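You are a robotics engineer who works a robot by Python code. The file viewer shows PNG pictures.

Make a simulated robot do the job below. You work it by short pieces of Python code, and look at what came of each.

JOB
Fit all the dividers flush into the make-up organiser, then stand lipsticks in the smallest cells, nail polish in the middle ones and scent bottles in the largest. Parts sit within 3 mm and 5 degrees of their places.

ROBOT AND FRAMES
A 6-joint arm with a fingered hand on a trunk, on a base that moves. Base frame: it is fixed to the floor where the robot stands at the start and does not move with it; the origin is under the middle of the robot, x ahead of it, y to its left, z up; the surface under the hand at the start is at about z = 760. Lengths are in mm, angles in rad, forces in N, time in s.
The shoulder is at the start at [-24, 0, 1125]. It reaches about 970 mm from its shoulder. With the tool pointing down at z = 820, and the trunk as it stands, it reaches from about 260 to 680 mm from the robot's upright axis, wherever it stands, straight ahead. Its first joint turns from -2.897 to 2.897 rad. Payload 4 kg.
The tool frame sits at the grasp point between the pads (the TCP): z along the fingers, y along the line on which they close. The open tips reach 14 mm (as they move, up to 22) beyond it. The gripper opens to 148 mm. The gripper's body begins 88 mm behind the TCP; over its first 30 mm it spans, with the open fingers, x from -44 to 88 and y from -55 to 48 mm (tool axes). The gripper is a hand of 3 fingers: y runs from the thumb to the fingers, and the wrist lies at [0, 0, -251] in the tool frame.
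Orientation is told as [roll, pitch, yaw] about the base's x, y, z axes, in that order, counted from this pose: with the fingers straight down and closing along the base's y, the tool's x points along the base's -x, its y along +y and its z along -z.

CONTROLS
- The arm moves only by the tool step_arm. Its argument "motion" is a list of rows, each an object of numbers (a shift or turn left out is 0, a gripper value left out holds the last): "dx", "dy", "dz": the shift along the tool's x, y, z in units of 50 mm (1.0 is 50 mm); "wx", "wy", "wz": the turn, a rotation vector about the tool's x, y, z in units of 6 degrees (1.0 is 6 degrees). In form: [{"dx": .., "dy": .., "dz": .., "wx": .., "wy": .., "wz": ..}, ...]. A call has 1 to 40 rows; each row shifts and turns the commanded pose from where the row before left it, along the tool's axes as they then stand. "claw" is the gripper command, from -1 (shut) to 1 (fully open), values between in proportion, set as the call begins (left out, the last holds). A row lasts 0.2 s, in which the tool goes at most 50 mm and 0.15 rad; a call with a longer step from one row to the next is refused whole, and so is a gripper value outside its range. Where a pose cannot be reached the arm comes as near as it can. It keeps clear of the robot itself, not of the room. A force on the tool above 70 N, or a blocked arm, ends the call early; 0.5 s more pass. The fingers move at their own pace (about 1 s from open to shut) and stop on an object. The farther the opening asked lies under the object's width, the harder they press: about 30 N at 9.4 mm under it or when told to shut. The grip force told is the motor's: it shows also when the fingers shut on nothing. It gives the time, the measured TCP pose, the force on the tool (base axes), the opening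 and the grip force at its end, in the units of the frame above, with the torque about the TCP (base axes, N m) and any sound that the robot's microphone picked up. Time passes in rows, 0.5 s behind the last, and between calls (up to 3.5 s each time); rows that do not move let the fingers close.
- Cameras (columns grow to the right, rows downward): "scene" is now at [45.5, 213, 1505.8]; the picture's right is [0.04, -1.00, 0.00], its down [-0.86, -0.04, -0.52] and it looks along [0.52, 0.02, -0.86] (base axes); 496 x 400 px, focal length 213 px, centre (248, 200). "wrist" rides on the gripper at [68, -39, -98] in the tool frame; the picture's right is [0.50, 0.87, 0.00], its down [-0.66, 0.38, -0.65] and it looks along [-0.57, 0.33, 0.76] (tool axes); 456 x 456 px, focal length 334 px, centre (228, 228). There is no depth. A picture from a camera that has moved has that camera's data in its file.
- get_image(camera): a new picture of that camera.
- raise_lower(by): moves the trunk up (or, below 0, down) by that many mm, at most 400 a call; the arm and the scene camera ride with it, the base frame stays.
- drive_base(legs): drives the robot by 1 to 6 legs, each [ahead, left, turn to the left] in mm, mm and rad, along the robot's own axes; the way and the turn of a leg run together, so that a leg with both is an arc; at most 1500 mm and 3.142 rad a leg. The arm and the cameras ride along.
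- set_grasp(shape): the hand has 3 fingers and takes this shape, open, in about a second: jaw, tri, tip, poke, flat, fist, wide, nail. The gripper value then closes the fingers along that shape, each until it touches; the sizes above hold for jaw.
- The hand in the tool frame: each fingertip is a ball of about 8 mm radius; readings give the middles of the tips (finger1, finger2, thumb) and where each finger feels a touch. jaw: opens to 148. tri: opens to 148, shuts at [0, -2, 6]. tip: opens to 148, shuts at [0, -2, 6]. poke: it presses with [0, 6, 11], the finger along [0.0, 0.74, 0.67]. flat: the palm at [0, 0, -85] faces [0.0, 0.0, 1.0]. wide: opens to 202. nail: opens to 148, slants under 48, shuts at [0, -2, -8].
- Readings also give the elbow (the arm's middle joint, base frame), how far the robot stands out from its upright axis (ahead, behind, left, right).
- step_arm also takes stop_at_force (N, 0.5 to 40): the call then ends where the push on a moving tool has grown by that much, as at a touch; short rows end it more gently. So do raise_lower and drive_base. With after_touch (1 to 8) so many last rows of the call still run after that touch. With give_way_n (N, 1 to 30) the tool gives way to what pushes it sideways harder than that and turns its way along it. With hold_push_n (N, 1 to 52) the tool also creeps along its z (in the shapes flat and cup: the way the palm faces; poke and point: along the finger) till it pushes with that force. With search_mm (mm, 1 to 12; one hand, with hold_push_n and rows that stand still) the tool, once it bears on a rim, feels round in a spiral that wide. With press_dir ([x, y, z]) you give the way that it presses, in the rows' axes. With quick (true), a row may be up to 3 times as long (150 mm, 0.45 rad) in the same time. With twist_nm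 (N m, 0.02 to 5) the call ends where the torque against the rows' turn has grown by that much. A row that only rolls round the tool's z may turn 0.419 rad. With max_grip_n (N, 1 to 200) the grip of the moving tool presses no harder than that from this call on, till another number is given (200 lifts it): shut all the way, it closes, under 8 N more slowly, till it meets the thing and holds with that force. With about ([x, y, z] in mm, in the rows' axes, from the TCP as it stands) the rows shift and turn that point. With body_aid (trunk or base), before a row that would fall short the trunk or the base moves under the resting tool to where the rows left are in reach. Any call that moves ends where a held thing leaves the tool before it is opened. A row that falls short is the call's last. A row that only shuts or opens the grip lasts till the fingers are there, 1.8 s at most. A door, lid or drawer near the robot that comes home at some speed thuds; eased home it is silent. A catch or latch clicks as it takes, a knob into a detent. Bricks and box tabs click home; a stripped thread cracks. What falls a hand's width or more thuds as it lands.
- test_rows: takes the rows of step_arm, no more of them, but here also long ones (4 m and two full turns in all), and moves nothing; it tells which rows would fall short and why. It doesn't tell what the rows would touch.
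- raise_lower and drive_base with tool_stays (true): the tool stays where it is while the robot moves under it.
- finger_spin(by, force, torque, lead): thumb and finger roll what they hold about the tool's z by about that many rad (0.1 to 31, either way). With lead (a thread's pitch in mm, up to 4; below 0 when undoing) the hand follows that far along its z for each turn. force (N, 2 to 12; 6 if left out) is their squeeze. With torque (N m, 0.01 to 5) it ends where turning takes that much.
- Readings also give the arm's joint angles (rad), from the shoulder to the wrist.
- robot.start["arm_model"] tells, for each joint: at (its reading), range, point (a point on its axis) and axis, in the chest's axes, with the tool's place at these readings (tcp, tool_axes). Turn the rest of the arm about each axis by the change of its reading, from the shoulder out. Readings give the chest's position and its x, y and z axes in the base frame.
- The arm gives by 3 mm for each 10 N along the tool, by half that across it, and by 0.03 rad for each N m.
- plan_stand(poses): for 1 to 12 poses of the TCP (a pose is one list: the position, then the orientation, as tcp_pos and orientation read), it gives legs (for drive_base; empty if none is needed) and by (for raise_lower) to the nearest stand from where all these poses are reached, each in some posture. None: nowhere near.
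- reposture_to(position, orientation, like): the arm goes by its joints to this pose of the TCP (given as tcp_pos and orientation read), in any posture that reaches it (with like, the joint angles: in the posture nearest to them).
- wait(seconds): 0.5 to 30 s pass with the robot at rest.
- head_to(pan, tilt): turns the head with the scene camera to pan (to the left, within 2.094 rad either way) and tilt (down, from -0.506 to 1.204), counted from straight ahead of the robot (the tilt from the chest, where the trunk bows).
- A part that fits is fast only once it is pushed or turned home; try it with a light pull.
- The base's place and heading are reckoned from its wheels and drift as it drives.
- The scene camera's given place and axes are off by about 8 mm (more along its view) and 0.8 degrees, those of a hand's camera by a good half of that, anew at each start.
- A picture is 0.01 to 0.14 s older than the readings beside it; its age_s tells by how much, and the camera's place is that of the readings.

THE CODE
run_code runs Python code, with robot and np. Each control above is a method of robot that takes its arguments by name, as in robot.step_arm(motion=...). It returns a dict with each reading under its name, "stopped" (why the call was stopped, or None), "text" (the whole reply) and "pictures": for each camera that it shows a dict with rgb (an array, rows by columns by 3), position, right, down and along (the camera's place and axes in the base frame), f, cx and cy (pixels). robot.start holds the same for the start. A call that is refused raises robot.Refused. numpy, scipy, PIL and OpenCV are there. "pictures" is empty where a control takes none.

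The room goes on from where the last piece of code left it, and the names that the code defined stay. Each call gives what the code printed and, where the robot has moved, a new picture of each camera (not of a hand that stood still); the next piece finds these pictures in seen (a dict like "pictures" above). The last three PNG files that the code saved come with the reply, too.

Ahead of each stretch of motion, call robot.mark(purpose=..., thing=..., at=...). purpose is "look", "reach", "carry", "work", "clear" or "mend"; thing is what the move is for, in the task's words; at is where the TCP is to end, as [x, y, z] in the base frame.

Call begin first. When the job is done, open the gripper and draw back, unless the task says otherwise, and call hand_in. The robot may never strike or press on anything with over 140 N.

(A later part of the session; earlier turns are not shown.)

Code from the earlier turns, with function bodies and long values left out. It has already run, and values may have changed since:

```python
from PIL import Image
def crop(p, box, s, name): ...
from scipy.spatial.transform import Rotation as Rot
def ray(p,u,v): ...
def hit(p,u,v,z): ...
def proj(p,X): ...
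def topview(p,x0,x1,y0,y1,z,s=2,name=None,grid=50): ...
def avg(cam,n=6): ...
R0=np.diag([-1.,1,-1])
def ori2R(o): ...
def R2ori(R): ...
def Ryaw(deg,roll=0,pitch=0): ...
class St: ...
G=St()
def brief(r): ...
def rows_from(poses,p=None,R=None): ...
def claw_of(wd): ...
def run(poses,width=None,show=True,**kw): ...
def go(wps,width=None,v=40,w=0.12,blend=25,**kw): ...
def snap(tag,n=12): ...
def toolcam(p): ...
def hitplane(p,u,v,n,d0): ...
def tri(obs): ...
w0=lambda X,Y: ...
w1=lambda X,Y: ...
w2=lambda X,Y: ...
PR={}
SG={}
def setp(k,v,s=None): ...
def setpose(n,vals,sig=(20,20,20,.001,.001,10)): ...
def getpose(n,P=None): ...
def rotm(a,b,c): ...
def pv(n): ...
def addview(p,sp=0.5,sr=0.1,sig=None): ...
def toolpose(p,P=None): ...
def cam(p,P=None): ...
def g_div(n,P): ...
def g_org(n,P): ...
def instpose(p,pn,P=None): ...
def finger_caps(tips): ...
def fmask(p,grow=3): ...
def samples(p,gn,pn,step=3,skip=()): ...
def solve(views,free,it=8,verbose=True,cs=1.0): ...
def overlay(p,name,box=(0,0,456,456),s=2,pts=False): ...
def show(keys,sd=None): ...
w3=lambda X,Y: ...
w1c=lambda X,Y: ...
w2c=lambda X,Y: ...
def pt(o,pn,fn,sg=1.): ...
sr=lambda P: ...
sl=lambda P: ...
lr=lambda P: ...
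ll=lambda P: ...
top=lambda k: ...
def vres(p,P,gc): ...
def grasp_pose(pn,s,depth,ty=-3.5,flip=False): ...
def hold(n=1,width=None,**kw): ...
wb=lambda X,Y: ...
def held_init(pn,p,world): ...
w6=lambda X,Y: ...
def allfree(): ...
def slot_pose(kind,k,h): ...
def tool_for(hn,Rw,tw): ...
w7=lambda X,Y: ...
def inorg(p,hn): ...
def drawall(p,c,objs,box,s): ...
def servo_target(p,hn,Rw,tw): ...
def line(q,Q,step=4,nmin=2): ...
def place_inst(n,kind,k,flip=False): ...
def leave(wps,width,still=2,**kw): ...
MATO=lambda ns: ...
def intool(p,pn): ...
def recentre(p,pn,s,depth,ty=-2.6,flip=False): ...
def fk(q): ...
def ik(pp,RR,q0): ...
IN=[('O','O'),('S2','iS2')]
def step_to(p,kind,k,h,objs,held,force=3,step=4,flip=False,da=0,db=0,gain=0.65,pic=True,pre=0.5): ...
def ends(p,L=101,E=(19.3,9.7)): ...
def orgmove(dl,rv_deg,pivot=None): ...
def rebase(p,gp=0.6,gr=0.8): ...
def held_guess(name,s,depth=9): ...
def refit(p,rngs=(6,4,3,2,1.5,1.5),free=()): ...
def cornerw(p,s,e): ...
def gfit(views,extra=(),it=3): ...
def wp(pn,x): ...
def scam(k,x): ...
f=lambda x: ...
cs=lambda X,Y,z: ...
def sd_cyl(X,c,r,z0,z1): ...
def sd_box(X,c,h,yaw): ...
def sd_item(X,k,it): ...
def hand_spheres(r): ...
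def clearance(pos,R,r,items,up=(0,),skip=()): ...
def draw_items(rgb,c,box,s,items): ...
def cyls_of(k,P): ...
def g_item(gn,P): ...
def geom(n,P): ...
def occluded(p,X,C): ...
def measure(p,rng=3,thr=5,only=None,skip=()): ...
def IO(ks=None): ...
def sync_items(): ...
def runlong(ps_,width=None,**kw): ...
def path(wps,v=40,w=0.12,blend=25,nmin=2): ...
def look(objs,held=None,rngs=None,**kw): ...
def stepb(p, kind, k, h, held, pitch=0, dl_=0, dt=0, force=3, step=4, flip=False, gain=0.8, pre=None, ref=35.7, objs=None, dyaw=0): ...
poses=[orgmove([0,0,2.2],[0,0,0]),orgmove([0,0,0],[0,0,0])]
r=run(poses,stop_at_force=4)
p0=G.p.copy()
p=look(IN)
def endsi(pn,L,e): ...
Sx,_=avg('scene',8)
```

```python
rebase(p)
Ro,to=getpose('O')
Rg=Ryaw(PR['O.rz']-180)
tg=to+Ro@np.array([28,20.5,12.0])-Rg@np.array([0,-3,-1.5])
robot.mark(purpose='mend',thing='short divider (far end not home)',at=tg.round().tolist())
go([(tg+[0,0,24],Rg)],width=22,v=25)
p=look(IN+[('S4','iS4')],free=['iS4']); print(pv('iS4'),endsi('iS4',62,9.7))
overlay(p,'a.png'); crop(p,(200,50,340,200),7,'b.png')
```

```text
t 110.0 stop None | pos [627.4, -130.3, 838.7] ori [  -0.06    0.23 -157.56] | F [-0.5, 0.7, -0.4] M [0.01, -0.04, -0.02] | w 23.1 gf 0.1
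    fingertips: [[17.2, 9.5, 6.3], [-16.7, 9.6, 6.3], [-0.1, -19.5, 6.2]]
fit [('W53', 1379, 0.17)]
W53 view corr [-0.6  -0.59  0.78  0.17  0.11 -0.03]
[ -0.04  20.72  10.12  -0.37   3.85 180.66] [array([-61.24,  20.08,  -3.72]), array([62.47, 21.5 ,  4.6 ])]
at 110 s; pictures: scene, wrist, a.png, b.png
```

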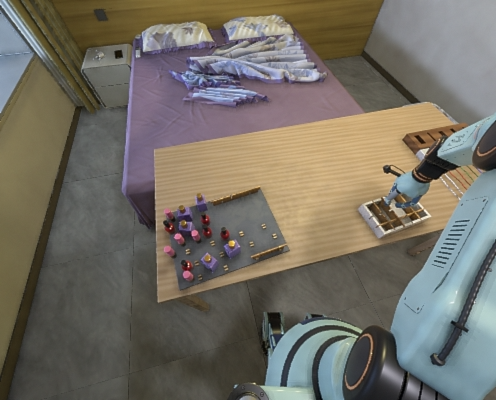

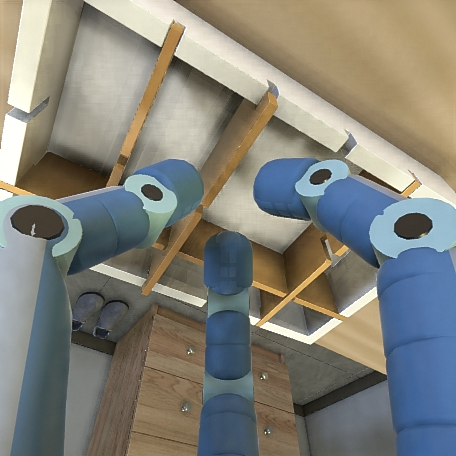

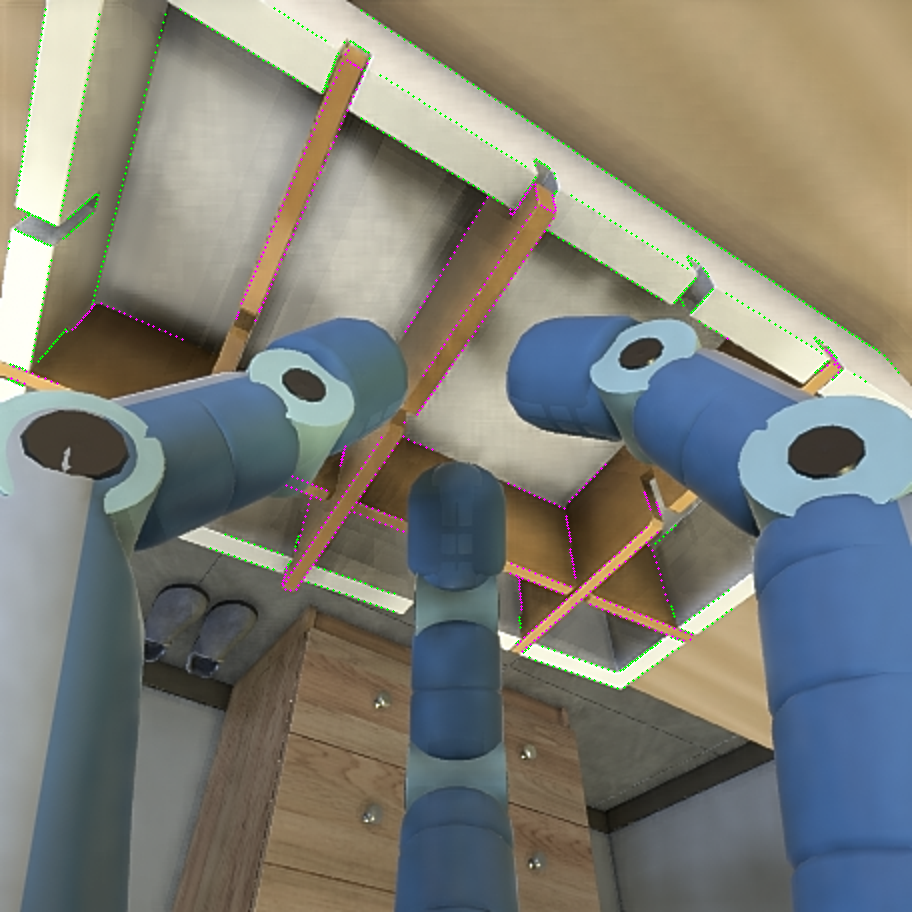

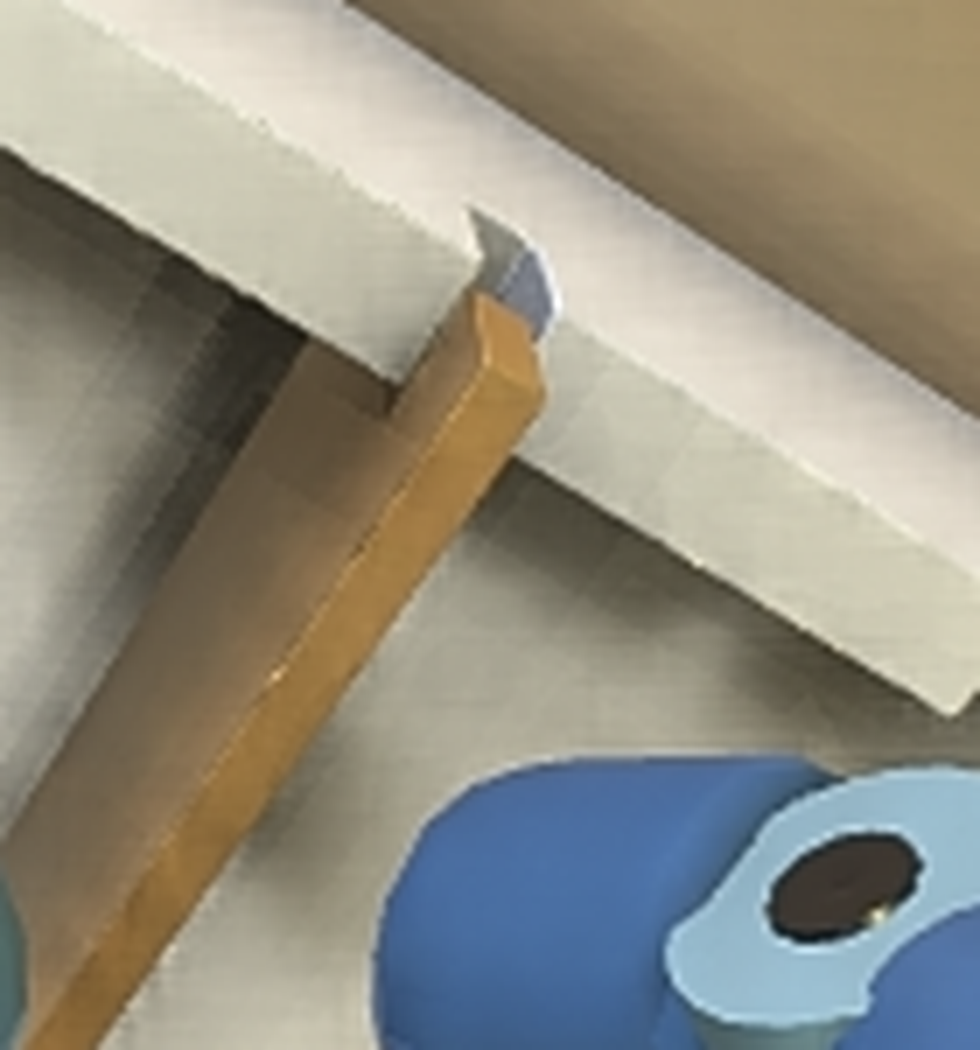

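```python
w=lambda X,Y:(p,200+X/7,50+Y/7)
p['pts']=[]
pt(w(492,366),'iS4',lambda P:[-P['Ls']/2,-P['T']/2,0],0.4); pt(w(546,402),'iS4',lambda P:[-P['Ls']/2,P['T']/2,0],0.4)
pt(w(476,288),'iS4',lambda P:[-P['Ls']/2,-P['T']/2,-P['ES4']],0.4); pt(w(531,323),'iS4',lambda P:[-P['Ls']/2,P['T']/2,-P['ES4']],0.4); pt(w(389,415),'iS4',lambda P:[-P['Lsi']/2,-P['T']/2,-P['ES4']],0.4)
p['meas'].pop(('S4','iS4'),None)
solve([p],['iS4'],cs=3); print(pv('iS4'))
refit(p,(2.5,2,1.5,1.5),free=['iS4','ES4']); print(pv('iS4'),PR['ES4'],endsi('iS4',62,9.7),endsi('iS4',57.85,35.7))
overlay(p,'a.png',(200,50,340,200),7); overlay(p,'b.png',(110,190,230,310),8)
```

```text
fit [('W53', 1177, 0.19)]
[ -1.23  20.3    6.11  -1.53   3.27 179.58]
   O 787 [0.17 0.32 0.59]
   iS2 102 [0.63 0.89 1.14]
   iA 167 [0.16 0.28 0.42]
   iS3 115 [0.19 0.32 0.5 ]
   iS4 211 [0.11 0.22 0.45]
[ -0.66  20.31   8.79  -0.63   3.17 180.41] 10.087618392709478 [array([-62.03,  19.97,  -4.32]), array([61.78, 20.86,  2.54])] [array([-56.45,  20.3 , -30.05]), array([ 59.07,  21.13, -23.65])]
at 110 s; pictures: a.png, b.png
```

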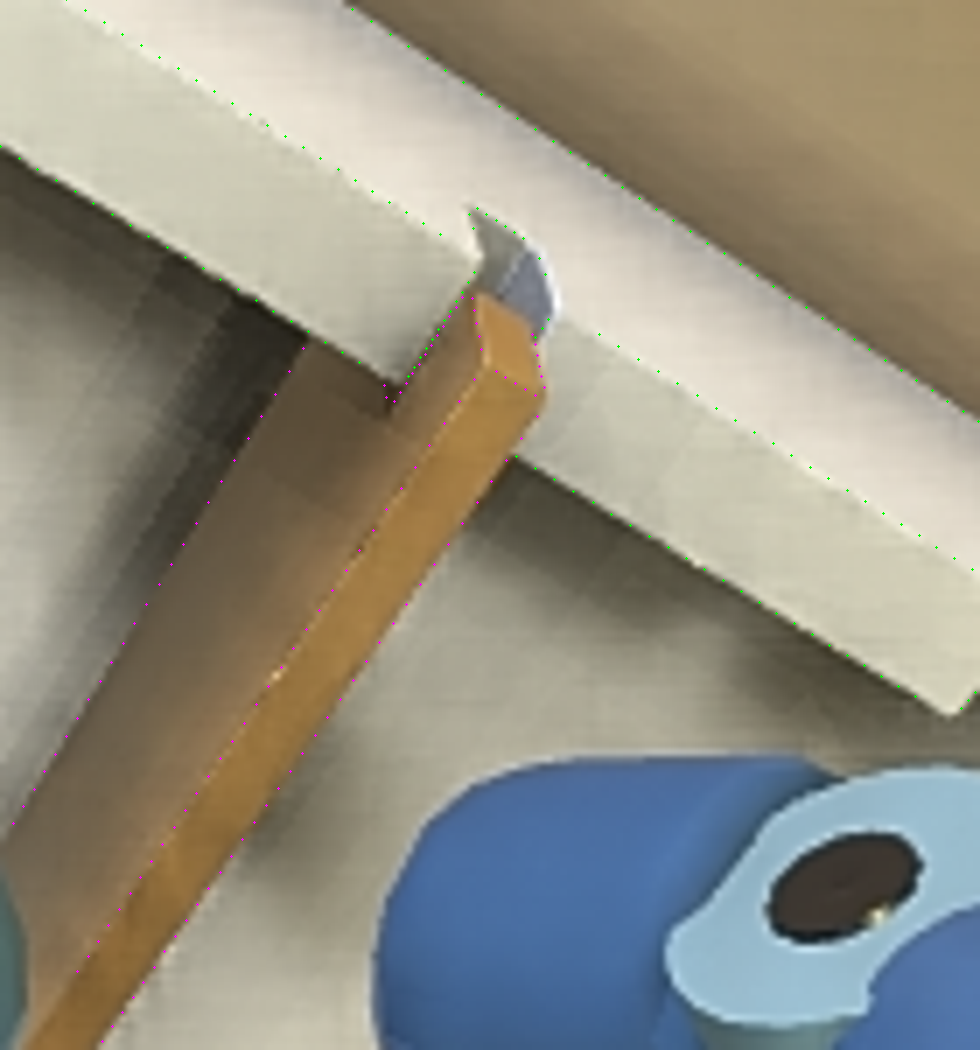

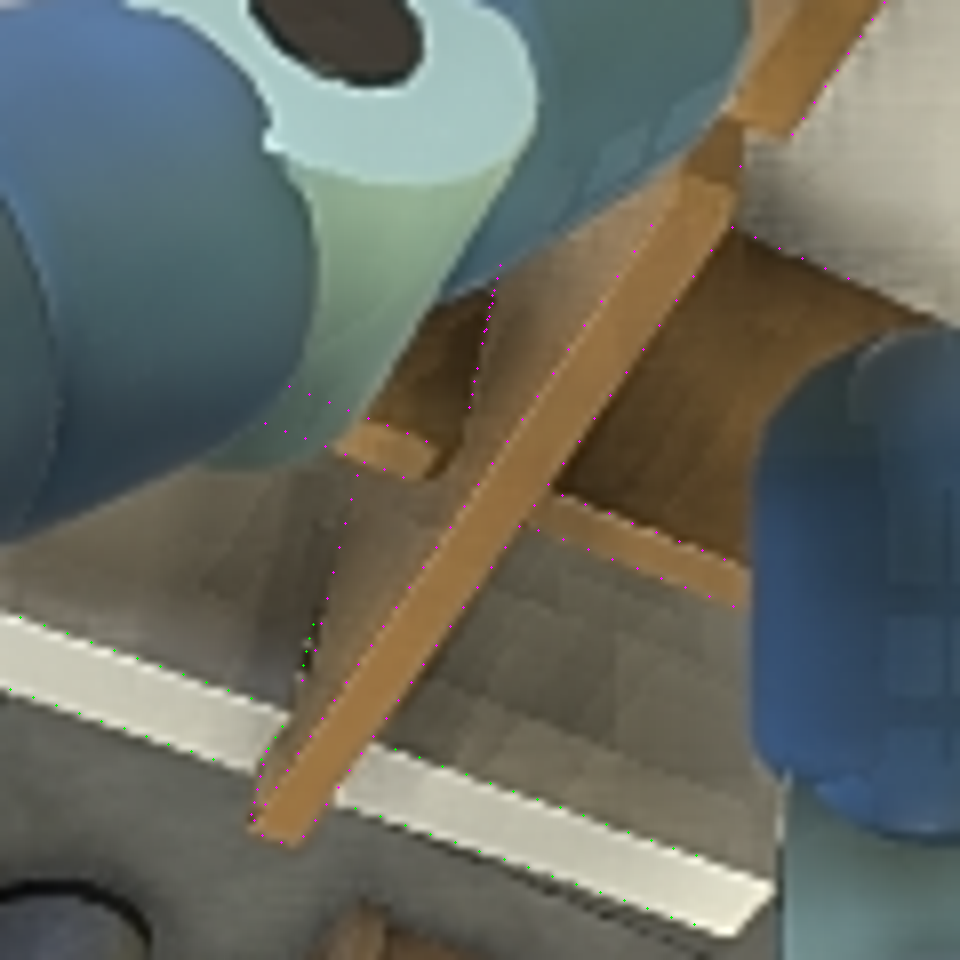

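```python
p['pts']=[]
Ro,to=getpose('O'); R,t=toolpose(p); print(t-G.p)
Rg=Ryaw(PR['O.rz']-180)
tg=to+Ro@np.array([28,20.2,9.5])-Rg@np.array([0,-3.2,-1.5])
q=G.p+(tg-t)
run(line(q,G.R,7),stop_at_force=3)
p=look(IN+[('S4','iS4')],free=['iS4']); 
R,t=toolpose(p); Rw,tw=instpose(p,'iS4'); print(pv('iS4'),R.T@(tw-t))
hold(2,0,max_grip_n=20)
G.n+=1; G.h='h%d'%G.n; A_=(R@R0).T
setpose(G.h,list(A_@(tw-t))+list(Rot.from_matrix(A_@Rw).as_euler('xyz',degrees=True)),(3,3,3,5,5,5))
p=look(IN,'S4',free=['iA','iS2','iS3']); print(ends(p,57.85,(35.7,35.7)),ends(p,62,(9.7,9.7))); overlay(p,'a.png'); crop(p,(220,60,360,210),7,'b.png')
```

```text
[-0.59 -0.71 -0.14]
t 111.4 stop None | pos [626.2, -129.6, 813.2] ori [  -0.06    0.23 -157.56] | F [-0.4, -0.2, 0.1] M [0.02, 0.02, 0.02] | w 23.1 gf 0.0
    fingertips: [[17.2, 9.5, 6.3], [-16.7, 9.6, 6.3], [-0.1, -19.5, 6.2]]
fit [('W54', 1324, 0.2)]
W54 view corr [ 0.4  -0.16  0.65  0.13  0.03 -0.03]
[ -0.83  20.14   7.96  -0.68   2.75 180.34] [-27.71  -1.57   0.68]
t 112.9 stop None | pos [626.1, -129.5, 813.3] ori [  -0.06    0.23 -157.56] | F [0.2, 0.2, 0.4] M [0.0, 0.0, -0.03] | w 5.1 gf 20.3
    mean force: [-0.06, -0.04, 0.28]
    fingertips: [[5.6, 4.3, 4.3], [-3.8, 4.7, 4.3], [0.2, -10.1, 5.4]]
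    touch: [-, -, [-0.3, -4.9, 4.2]]
fit [('W56', 1357, 0.19)]
W56 view corr [ 0.52 -0.15  0.62  0.1   0.16 -0.04]
 held [27.55 -2.93  0.22  2.54  2.3   1.16]  in org [-0.61 21.58  8.99] [   2.21    2.37 -179.02]
[array([-56.9 ,  19.24, -29.04]), array([ 58.68,  21.22, -24.26])] [array([-62.14,  20.15,  -3.26]), array([61.74, 22.27,  1.87])]
at 113 s; pictures: scene, wrist, a.png, b.png
```

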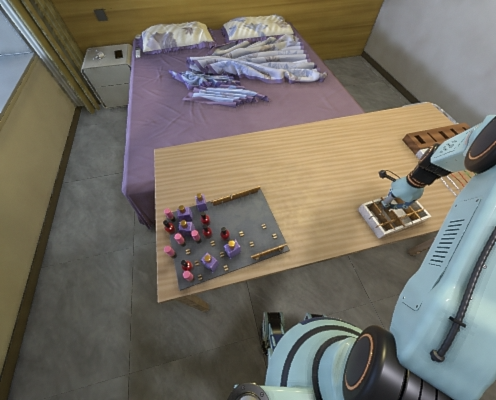

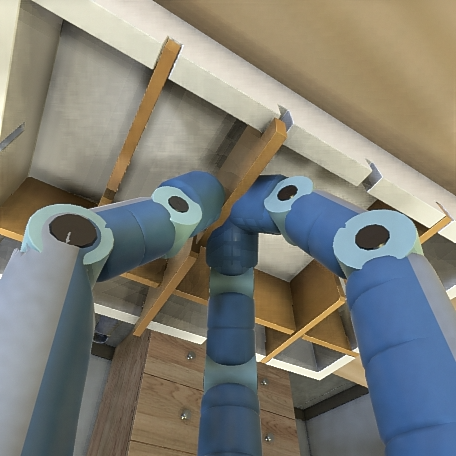

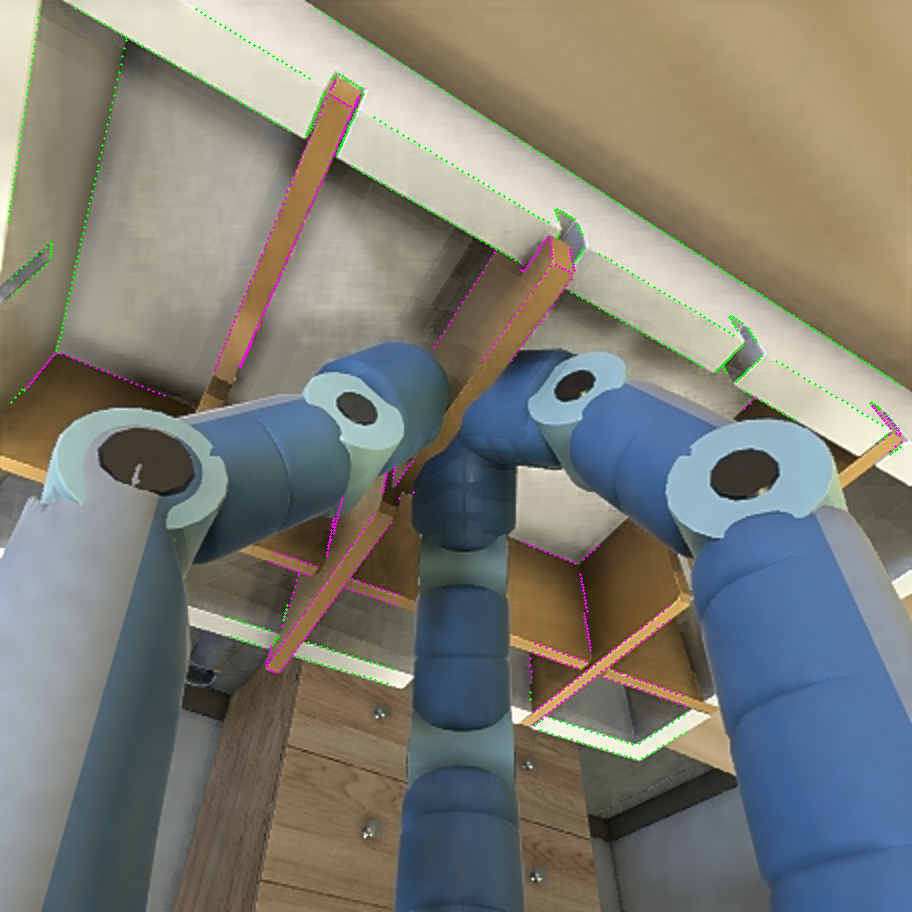

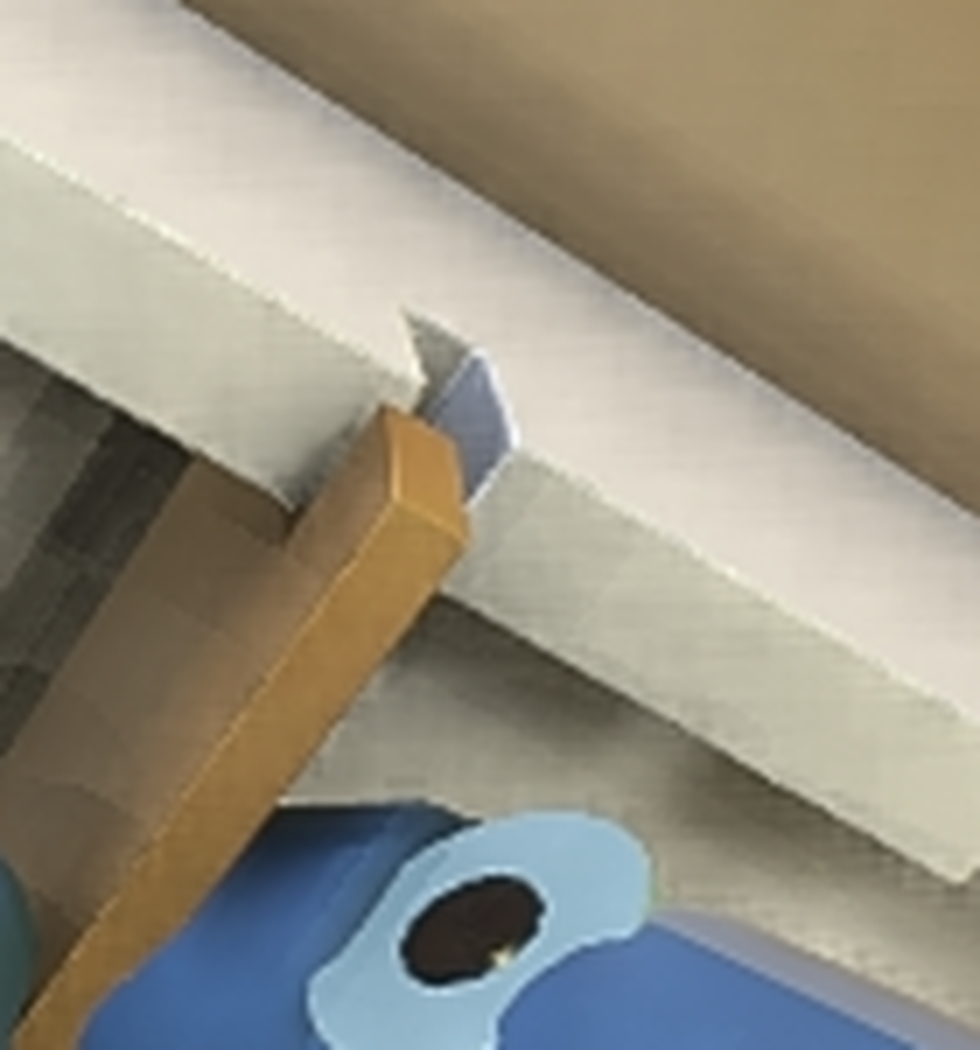

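```python
Rw,tw=slot_pose('S','b2',8.6); Rp=Rw@rotm(0,2.0,0); tw=tw+Ro@np.array([-0.7,0,0])
q,Q=servo_target(p,G.h,Rp,tw); print(Ro.T@(q-G.p))
q0,Q0=G.p.copy(),G.R.copy(); a=q.copy(); a[2]=G.p[2]+0.3
G.p,G.R=q,Q; pvt=q+Ro@np.array([-88,0,-15]); b_=orgmove([0.3,0,0],[0,1.0,0],pvt); c_=orgmove([0.5,0,0],[0,1.9,0],pvt); G.p,G.R=q0,Q0
r=run([(a,Q),(q,Q),b_,c_],stop_at_force=4); print(Ro.T@np.array(r['contact_force']))
p=look(IN,'S4',free=['iA','iS2','iS3']); print(ends(p,57.85,(35.7,35.7)),ends(p,62,(9.7,9.7))); crop(p,(220,60,360,210),7,'b.png')
```

```text
[-0.14 -2.06 -0.7 ]
t 114.5 stop stopped in row 4: the force on the tool changed by as much as was asked; the commanded pose now lies on the row's line, as far along as the tool got | pos [628.1, -132.4, 812.5] ori [  -2.06   -1.55 -158.37] | F [-1.2, -0.3, 2.0] M [-0.02, -0.03, 0.01] | w 5.3 gf 19.7
    fingertips: [[5.6, 4.3, 4.3], [-5.3, 4.4, 5.5], [0.2, -10.1, 5.4]]
    touch: [-, -, [0.0, -4.3, 5.1]]
    stopped in row 4: the force on the tool changed by as much as was asked; the commanded pose now lies on the row's line, as far along as the tool got
[-1.22  0.18  2.  ]
fit [('W57', 1326, 0.2)]
W57 view corr [-0.6   0.26  0.43  0.1   0.21  0.  ]
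 held [27.8  -3.07 -0.29  2.    3.77  0.52]  in org [-0.38 19.19  8.27] [ -0.27   2.08 179.36]
[array([-56.89,  19.99, -29.51]), array([ 58.73,  18.69, -25.31])] [array([-61.98,  19.92,  -3.68]), array([61.93, 18.53,  0.83])]
at 114 s; pictures: scene, wrist, b.png
```

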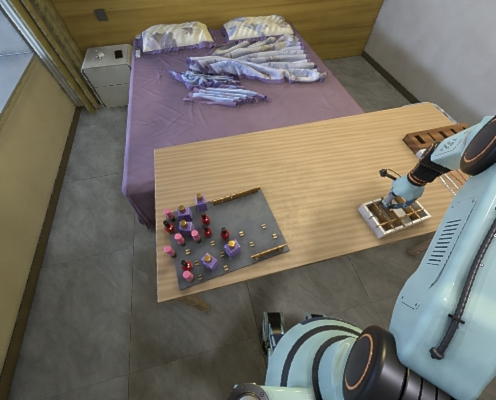

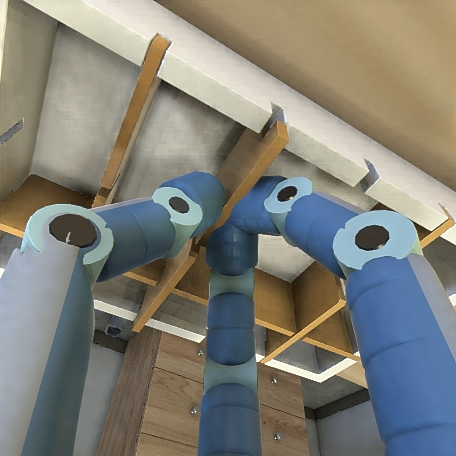

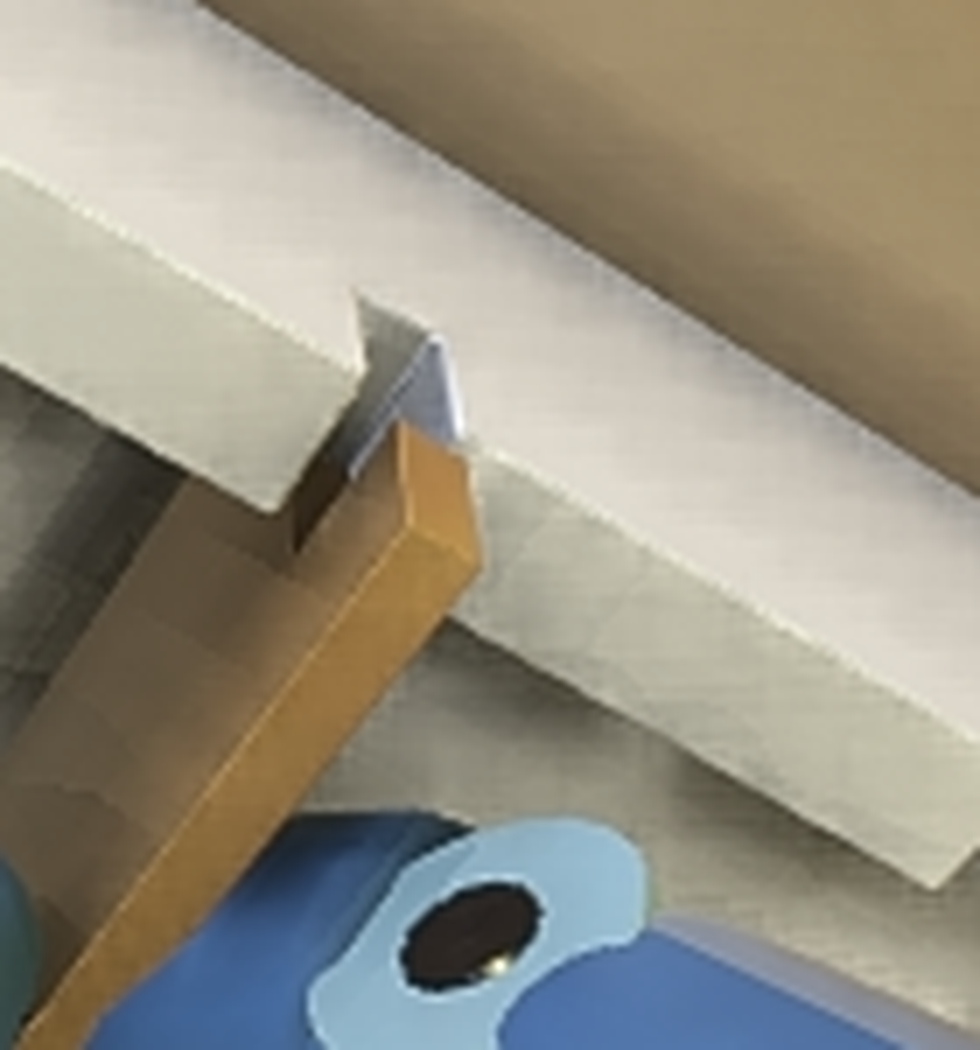

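```python
poses=[orgmove([-0.2,1.1,0],[0,0,0.4]),orgmove([-0.3,1.3,-0.4],[0,0,0.55]),orgmove([-0.3,1.3,-1.6],[0,0.4,0.55])]
r=run(poses,stop_at_force=6); print(Ro.T@np.array(r['contact_force']))
p=look(IN,'S4',free=['iA','iS2','iS3']); print(ends(p,57.85,(35.7,35.7)),ends(p,62,(9.7,9.7))); crop(p,(220,60,360,210),7,'b.png')
```

```text
t 115.3 stop None | pos [627.7, -131.7, 811.3] ori [  -2.01   -1.49 -157.79] | F [-0.8, -2.9, 4.3] M [0.04, -0.02, -0.02] | w 5.4 gf 20.2
    fingertips: [[5.7, 4.5, 4.6], [-5.3, 5.1, 5.3], [0.2, -10.1, 5.4]]
    touch: [-, -, [0.1, -4.9, 5.3]]
[-1.85 -2.37  4.3 ]
fit [('W58', 1333, 0.19)]
W58 view corr [-0.4   0.12  0.73  0.17  0.17 -0.11]
 held [27.98 -3.23 -0.36  2.36  4.72  0.04]  in org [-0.8  19.78  7.42] [  0.18   3.08 179.33]
[array([-56.65,  20.32, -31.33]), array([ 58.88,  18.96, -25.12])] [array([-62.19,  20.47,  -5.59]), array([61.63, 19.01,  1.06])]
at 115 s; pictures: scene, wrist, b.png
```

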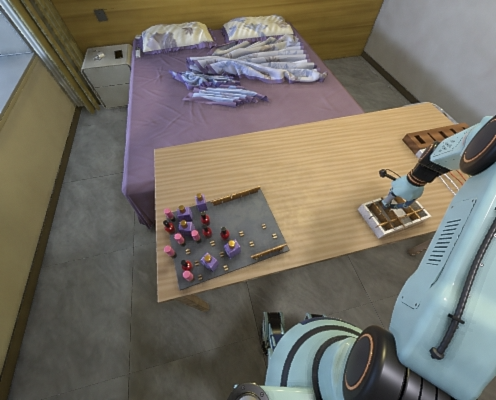

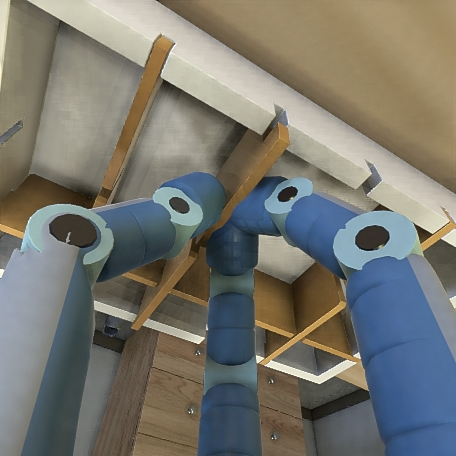

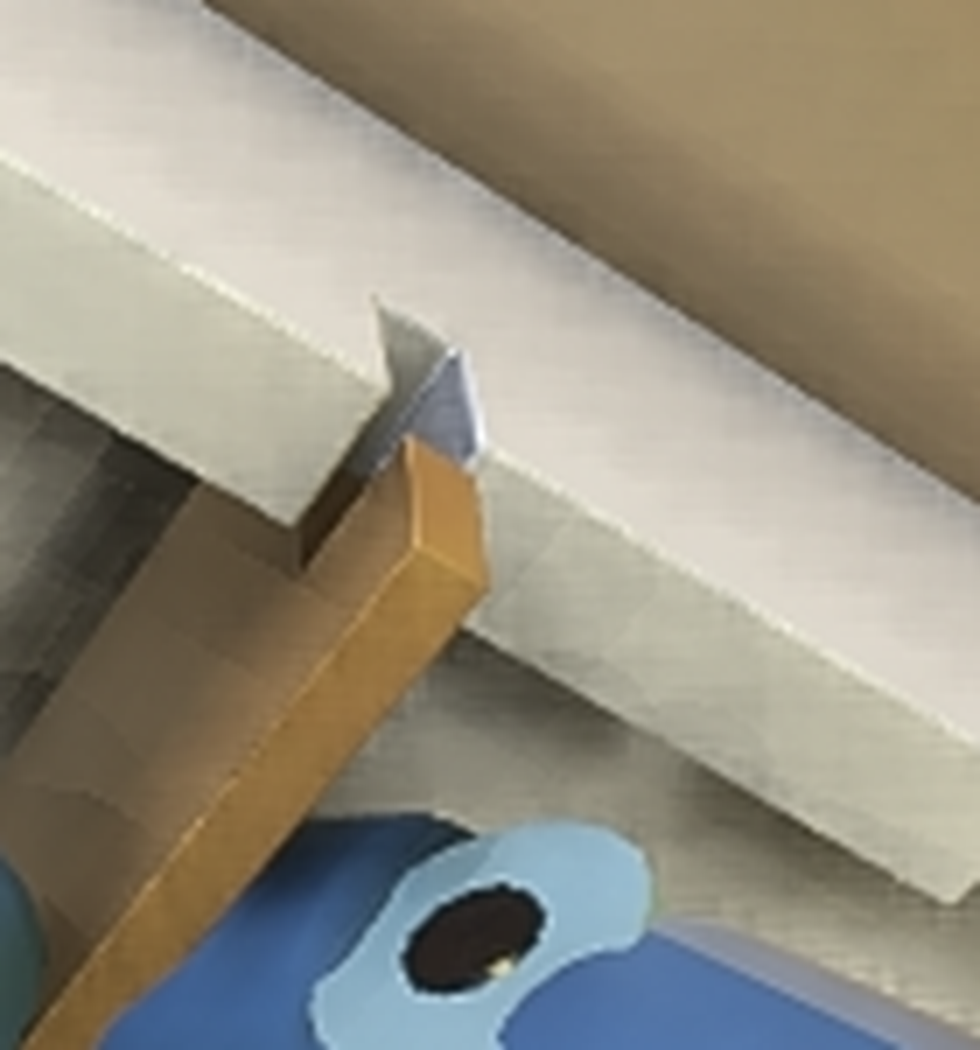

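```python
poses=[orgmove([0,0.15,2.2],[0,0,0.1])]
r=run(poses); print(Ro.T@np.array(r['contact_force']))
p=look(IN,'S4',free=['iA','iS2','iS3']); print(ends(p,57.85,(35.7,35.7)),ends(p,62,(9.7,9.7))); crop(p,(220,60,360,210),7,'b.png')
```

```text
t 115.8 stop None | pos [626.8, -131.3, 812.3] ori [  -1.95   -1.66 -158.02] | F [-2.2, -2.4, 1.3] M [-0.03, 0.02, -0.02] | w 5.4 gf 19.4
    fingertips: [[5.7, 4.5, 4.6], [-5.3, 5.1, 5.3], [0.2, -10.1, 5.4]]
    touch: [-, -, [-0.6, -5.0, 5.2]]
[-2.95 -1.37  1.3 ]
fit [('W59', 1318, 0.19)]
W59 view corr [ 0.54 -0.45  0.02  0.21  0.2   0.02]
 held [27.88 -3.29  0.02  2.45  3.97  0.06]  in org [-0.34 19.86  8.42] [  0.25   2.3  179.37]
[array([-56.71,  20.33, -29.57]), array([ 58.89,  19.05, -24.93])] [array([-61.9 ,  20.5 ,  -3.76]), array([62.  , 19.13,  1.21])]
at 116 s; pictures: scene, wrist, b.png
```

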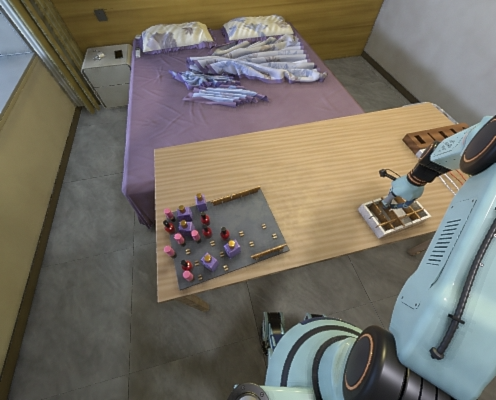

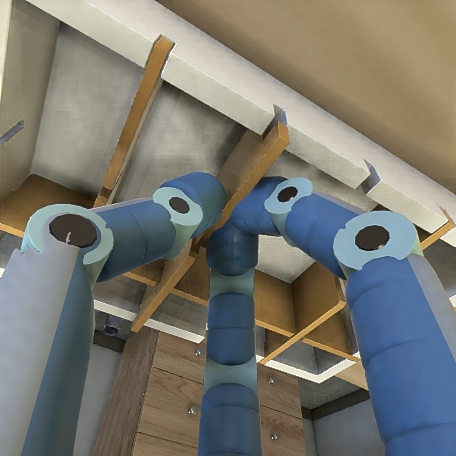

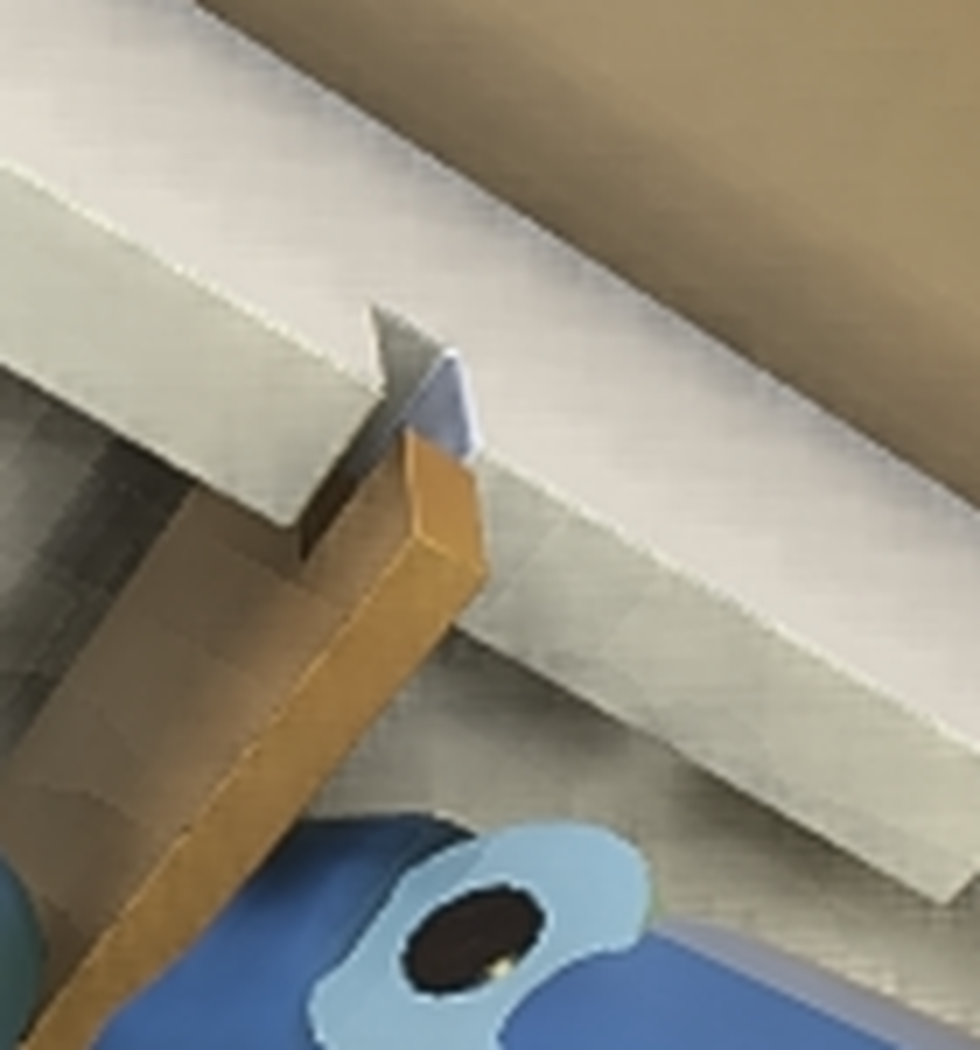

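```python
poses=[orgmove([-1.0,0.1,0.8],[0,0.7,0])]
r=run(poses); print(Ro.T@np.array(r['contact_force']))
p=look(IN,'S4',free=['iA','iS2','iS3']); print(ends(p,57.85,(35.7,35.7)),ends(p,62,(9.7,9.7))); crop(p,(220,60,360,210),7,'b.png')
```

```text
t 116.3 stop None | pos [628.7, -130.8, 812.8] ori [  -2.29   -2.35 -157.85] | F [0.2, -1.3, -0.4] M [0.01, 0.03, -0.01] | w 5.4 gf 19.9
    fingertips: [[5.7, 4.5, 4.6], [-5.3, 5.1, 5.3], [0.2, -10.1, 5.4]]
    touch: [-, -, [-0.4, -4.6, 4.5]]
[-0.31 -1.28 -0.4 ]
fit [('W60', 1334, 0.19)]
W60 view corr [-0.61 -0.04  0.13  0.14  0.17 -0.04]
 held [27.49 -3.09  0.28  2.02  3.45  0.69]  in org [ 0.2  20.47  9.18] [  -0.49    1.03 -179.98]
[array([-57.  ,  20.76, -27.55]), array([ 58.68,  20.8 , -25.47])] [array([-61.61,  20.54,  -1.63]), array([62.37, 20.57,  0.6 ])]
at 116 s; pictures: scene, wrist, b.png
```

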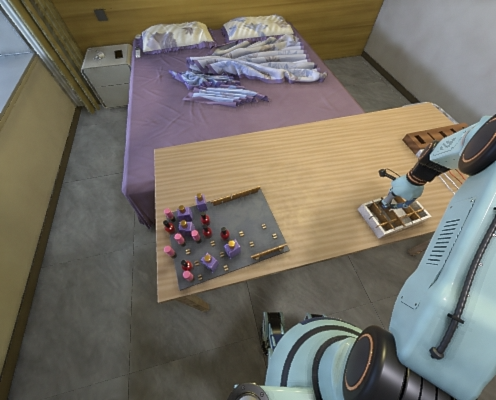

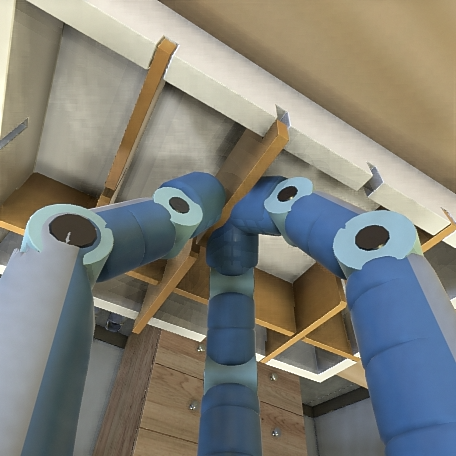

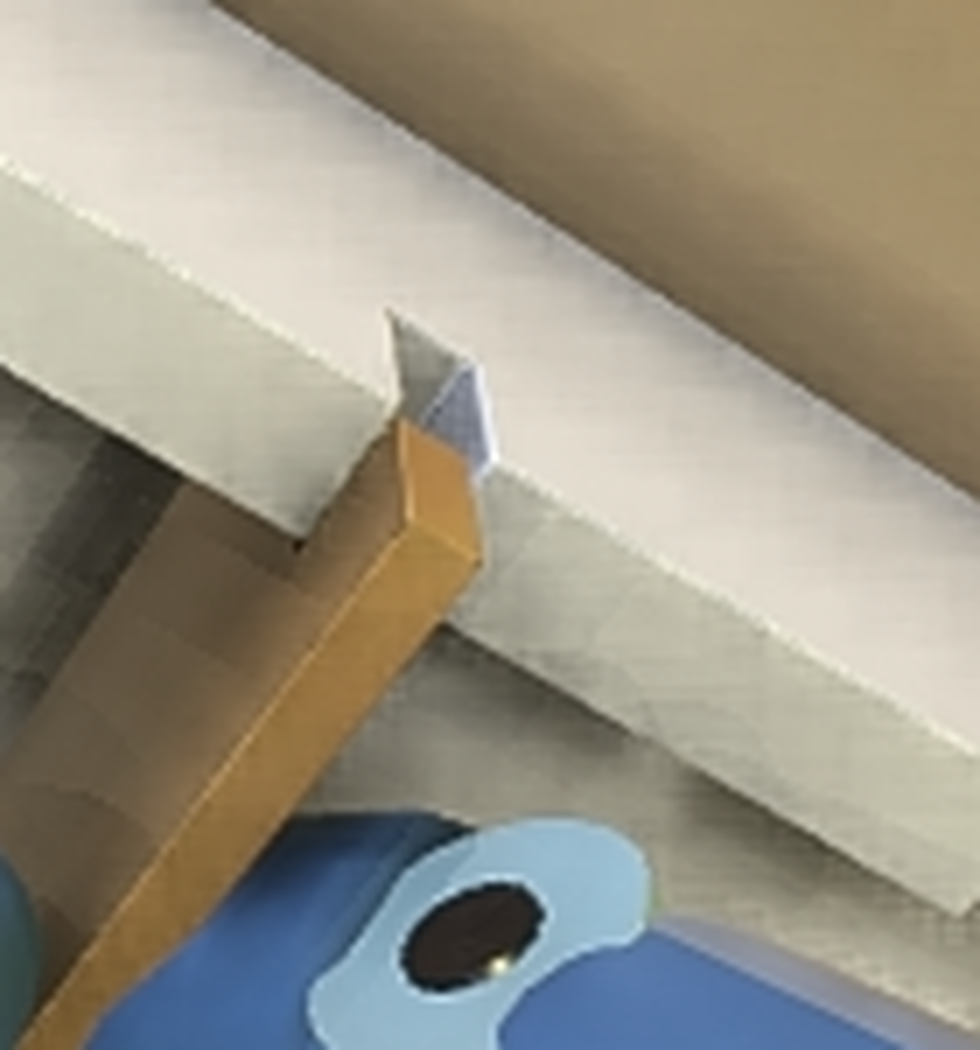

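```python
robot.mark(purpose='work',thing='short divider (press flush)',at=(G.p+[0,0,-9]).round().tolist())
poses=[orgmove([-0.3,-0.2,-1.5],[0,0.5,0]),orgmove([-0.3,-0.3,-4],[0,0.9,0]),orgmove([-0.3,-0.3,-7],[0,1.0,0]),orgmove([-0.3,-0.3,-10],[0,1.0,0]),orgmove([-0.3,-0.3,-11.5],[0,1.0,0])]
r=run(poses,stop_at_force=7); print(Ro.T@np.array(r['contact_force']))
p=look(IN,'S4',free=['iA','iS2','iS3']); print(ends(p,57.85,(35.7,35.7)),ends(p,62,(9.7,9.7))); crop(p,(220,60,360,210),7,'b.png')
```

```text
t 117.5 stop None | pos [628.8, -131.9, 802.8] ori [  -2.01   -3.44 -157.96] | F [-0.3, 1.1, 7.6] M [0.03, 0.03, 0.0] | w 5.5 gf 19.7
    fingertips: [[5.6, 3.4, 4.2], [-4.0, 4.1, 4.3], [0.2, -10.1, 5.4]]
    touch: [-, -, [0.3, -4.7, 5.0]]
[0.15 1.13 7.6 ]
fit [('W61', 1226, 0.18)]
W61 view corr [-0.22  0.87  0.54  0.18  0.22 -0.06]
 held [25.61 -3.71  2.34  2.32  3.91  1.11]  in org [ 2.23 20.77  2.47] [  -0.08    0.4  -179.62]
[array([-55.37,  20.43, -33.63]), array([ 60.32,  21.2 , -32.83])] [array([-59.7 ,  20.37,  -7.66]), array([64.3 , 21.19, -6.8 ])]
at 118 s; pictures: scene, wrist, b.png
```

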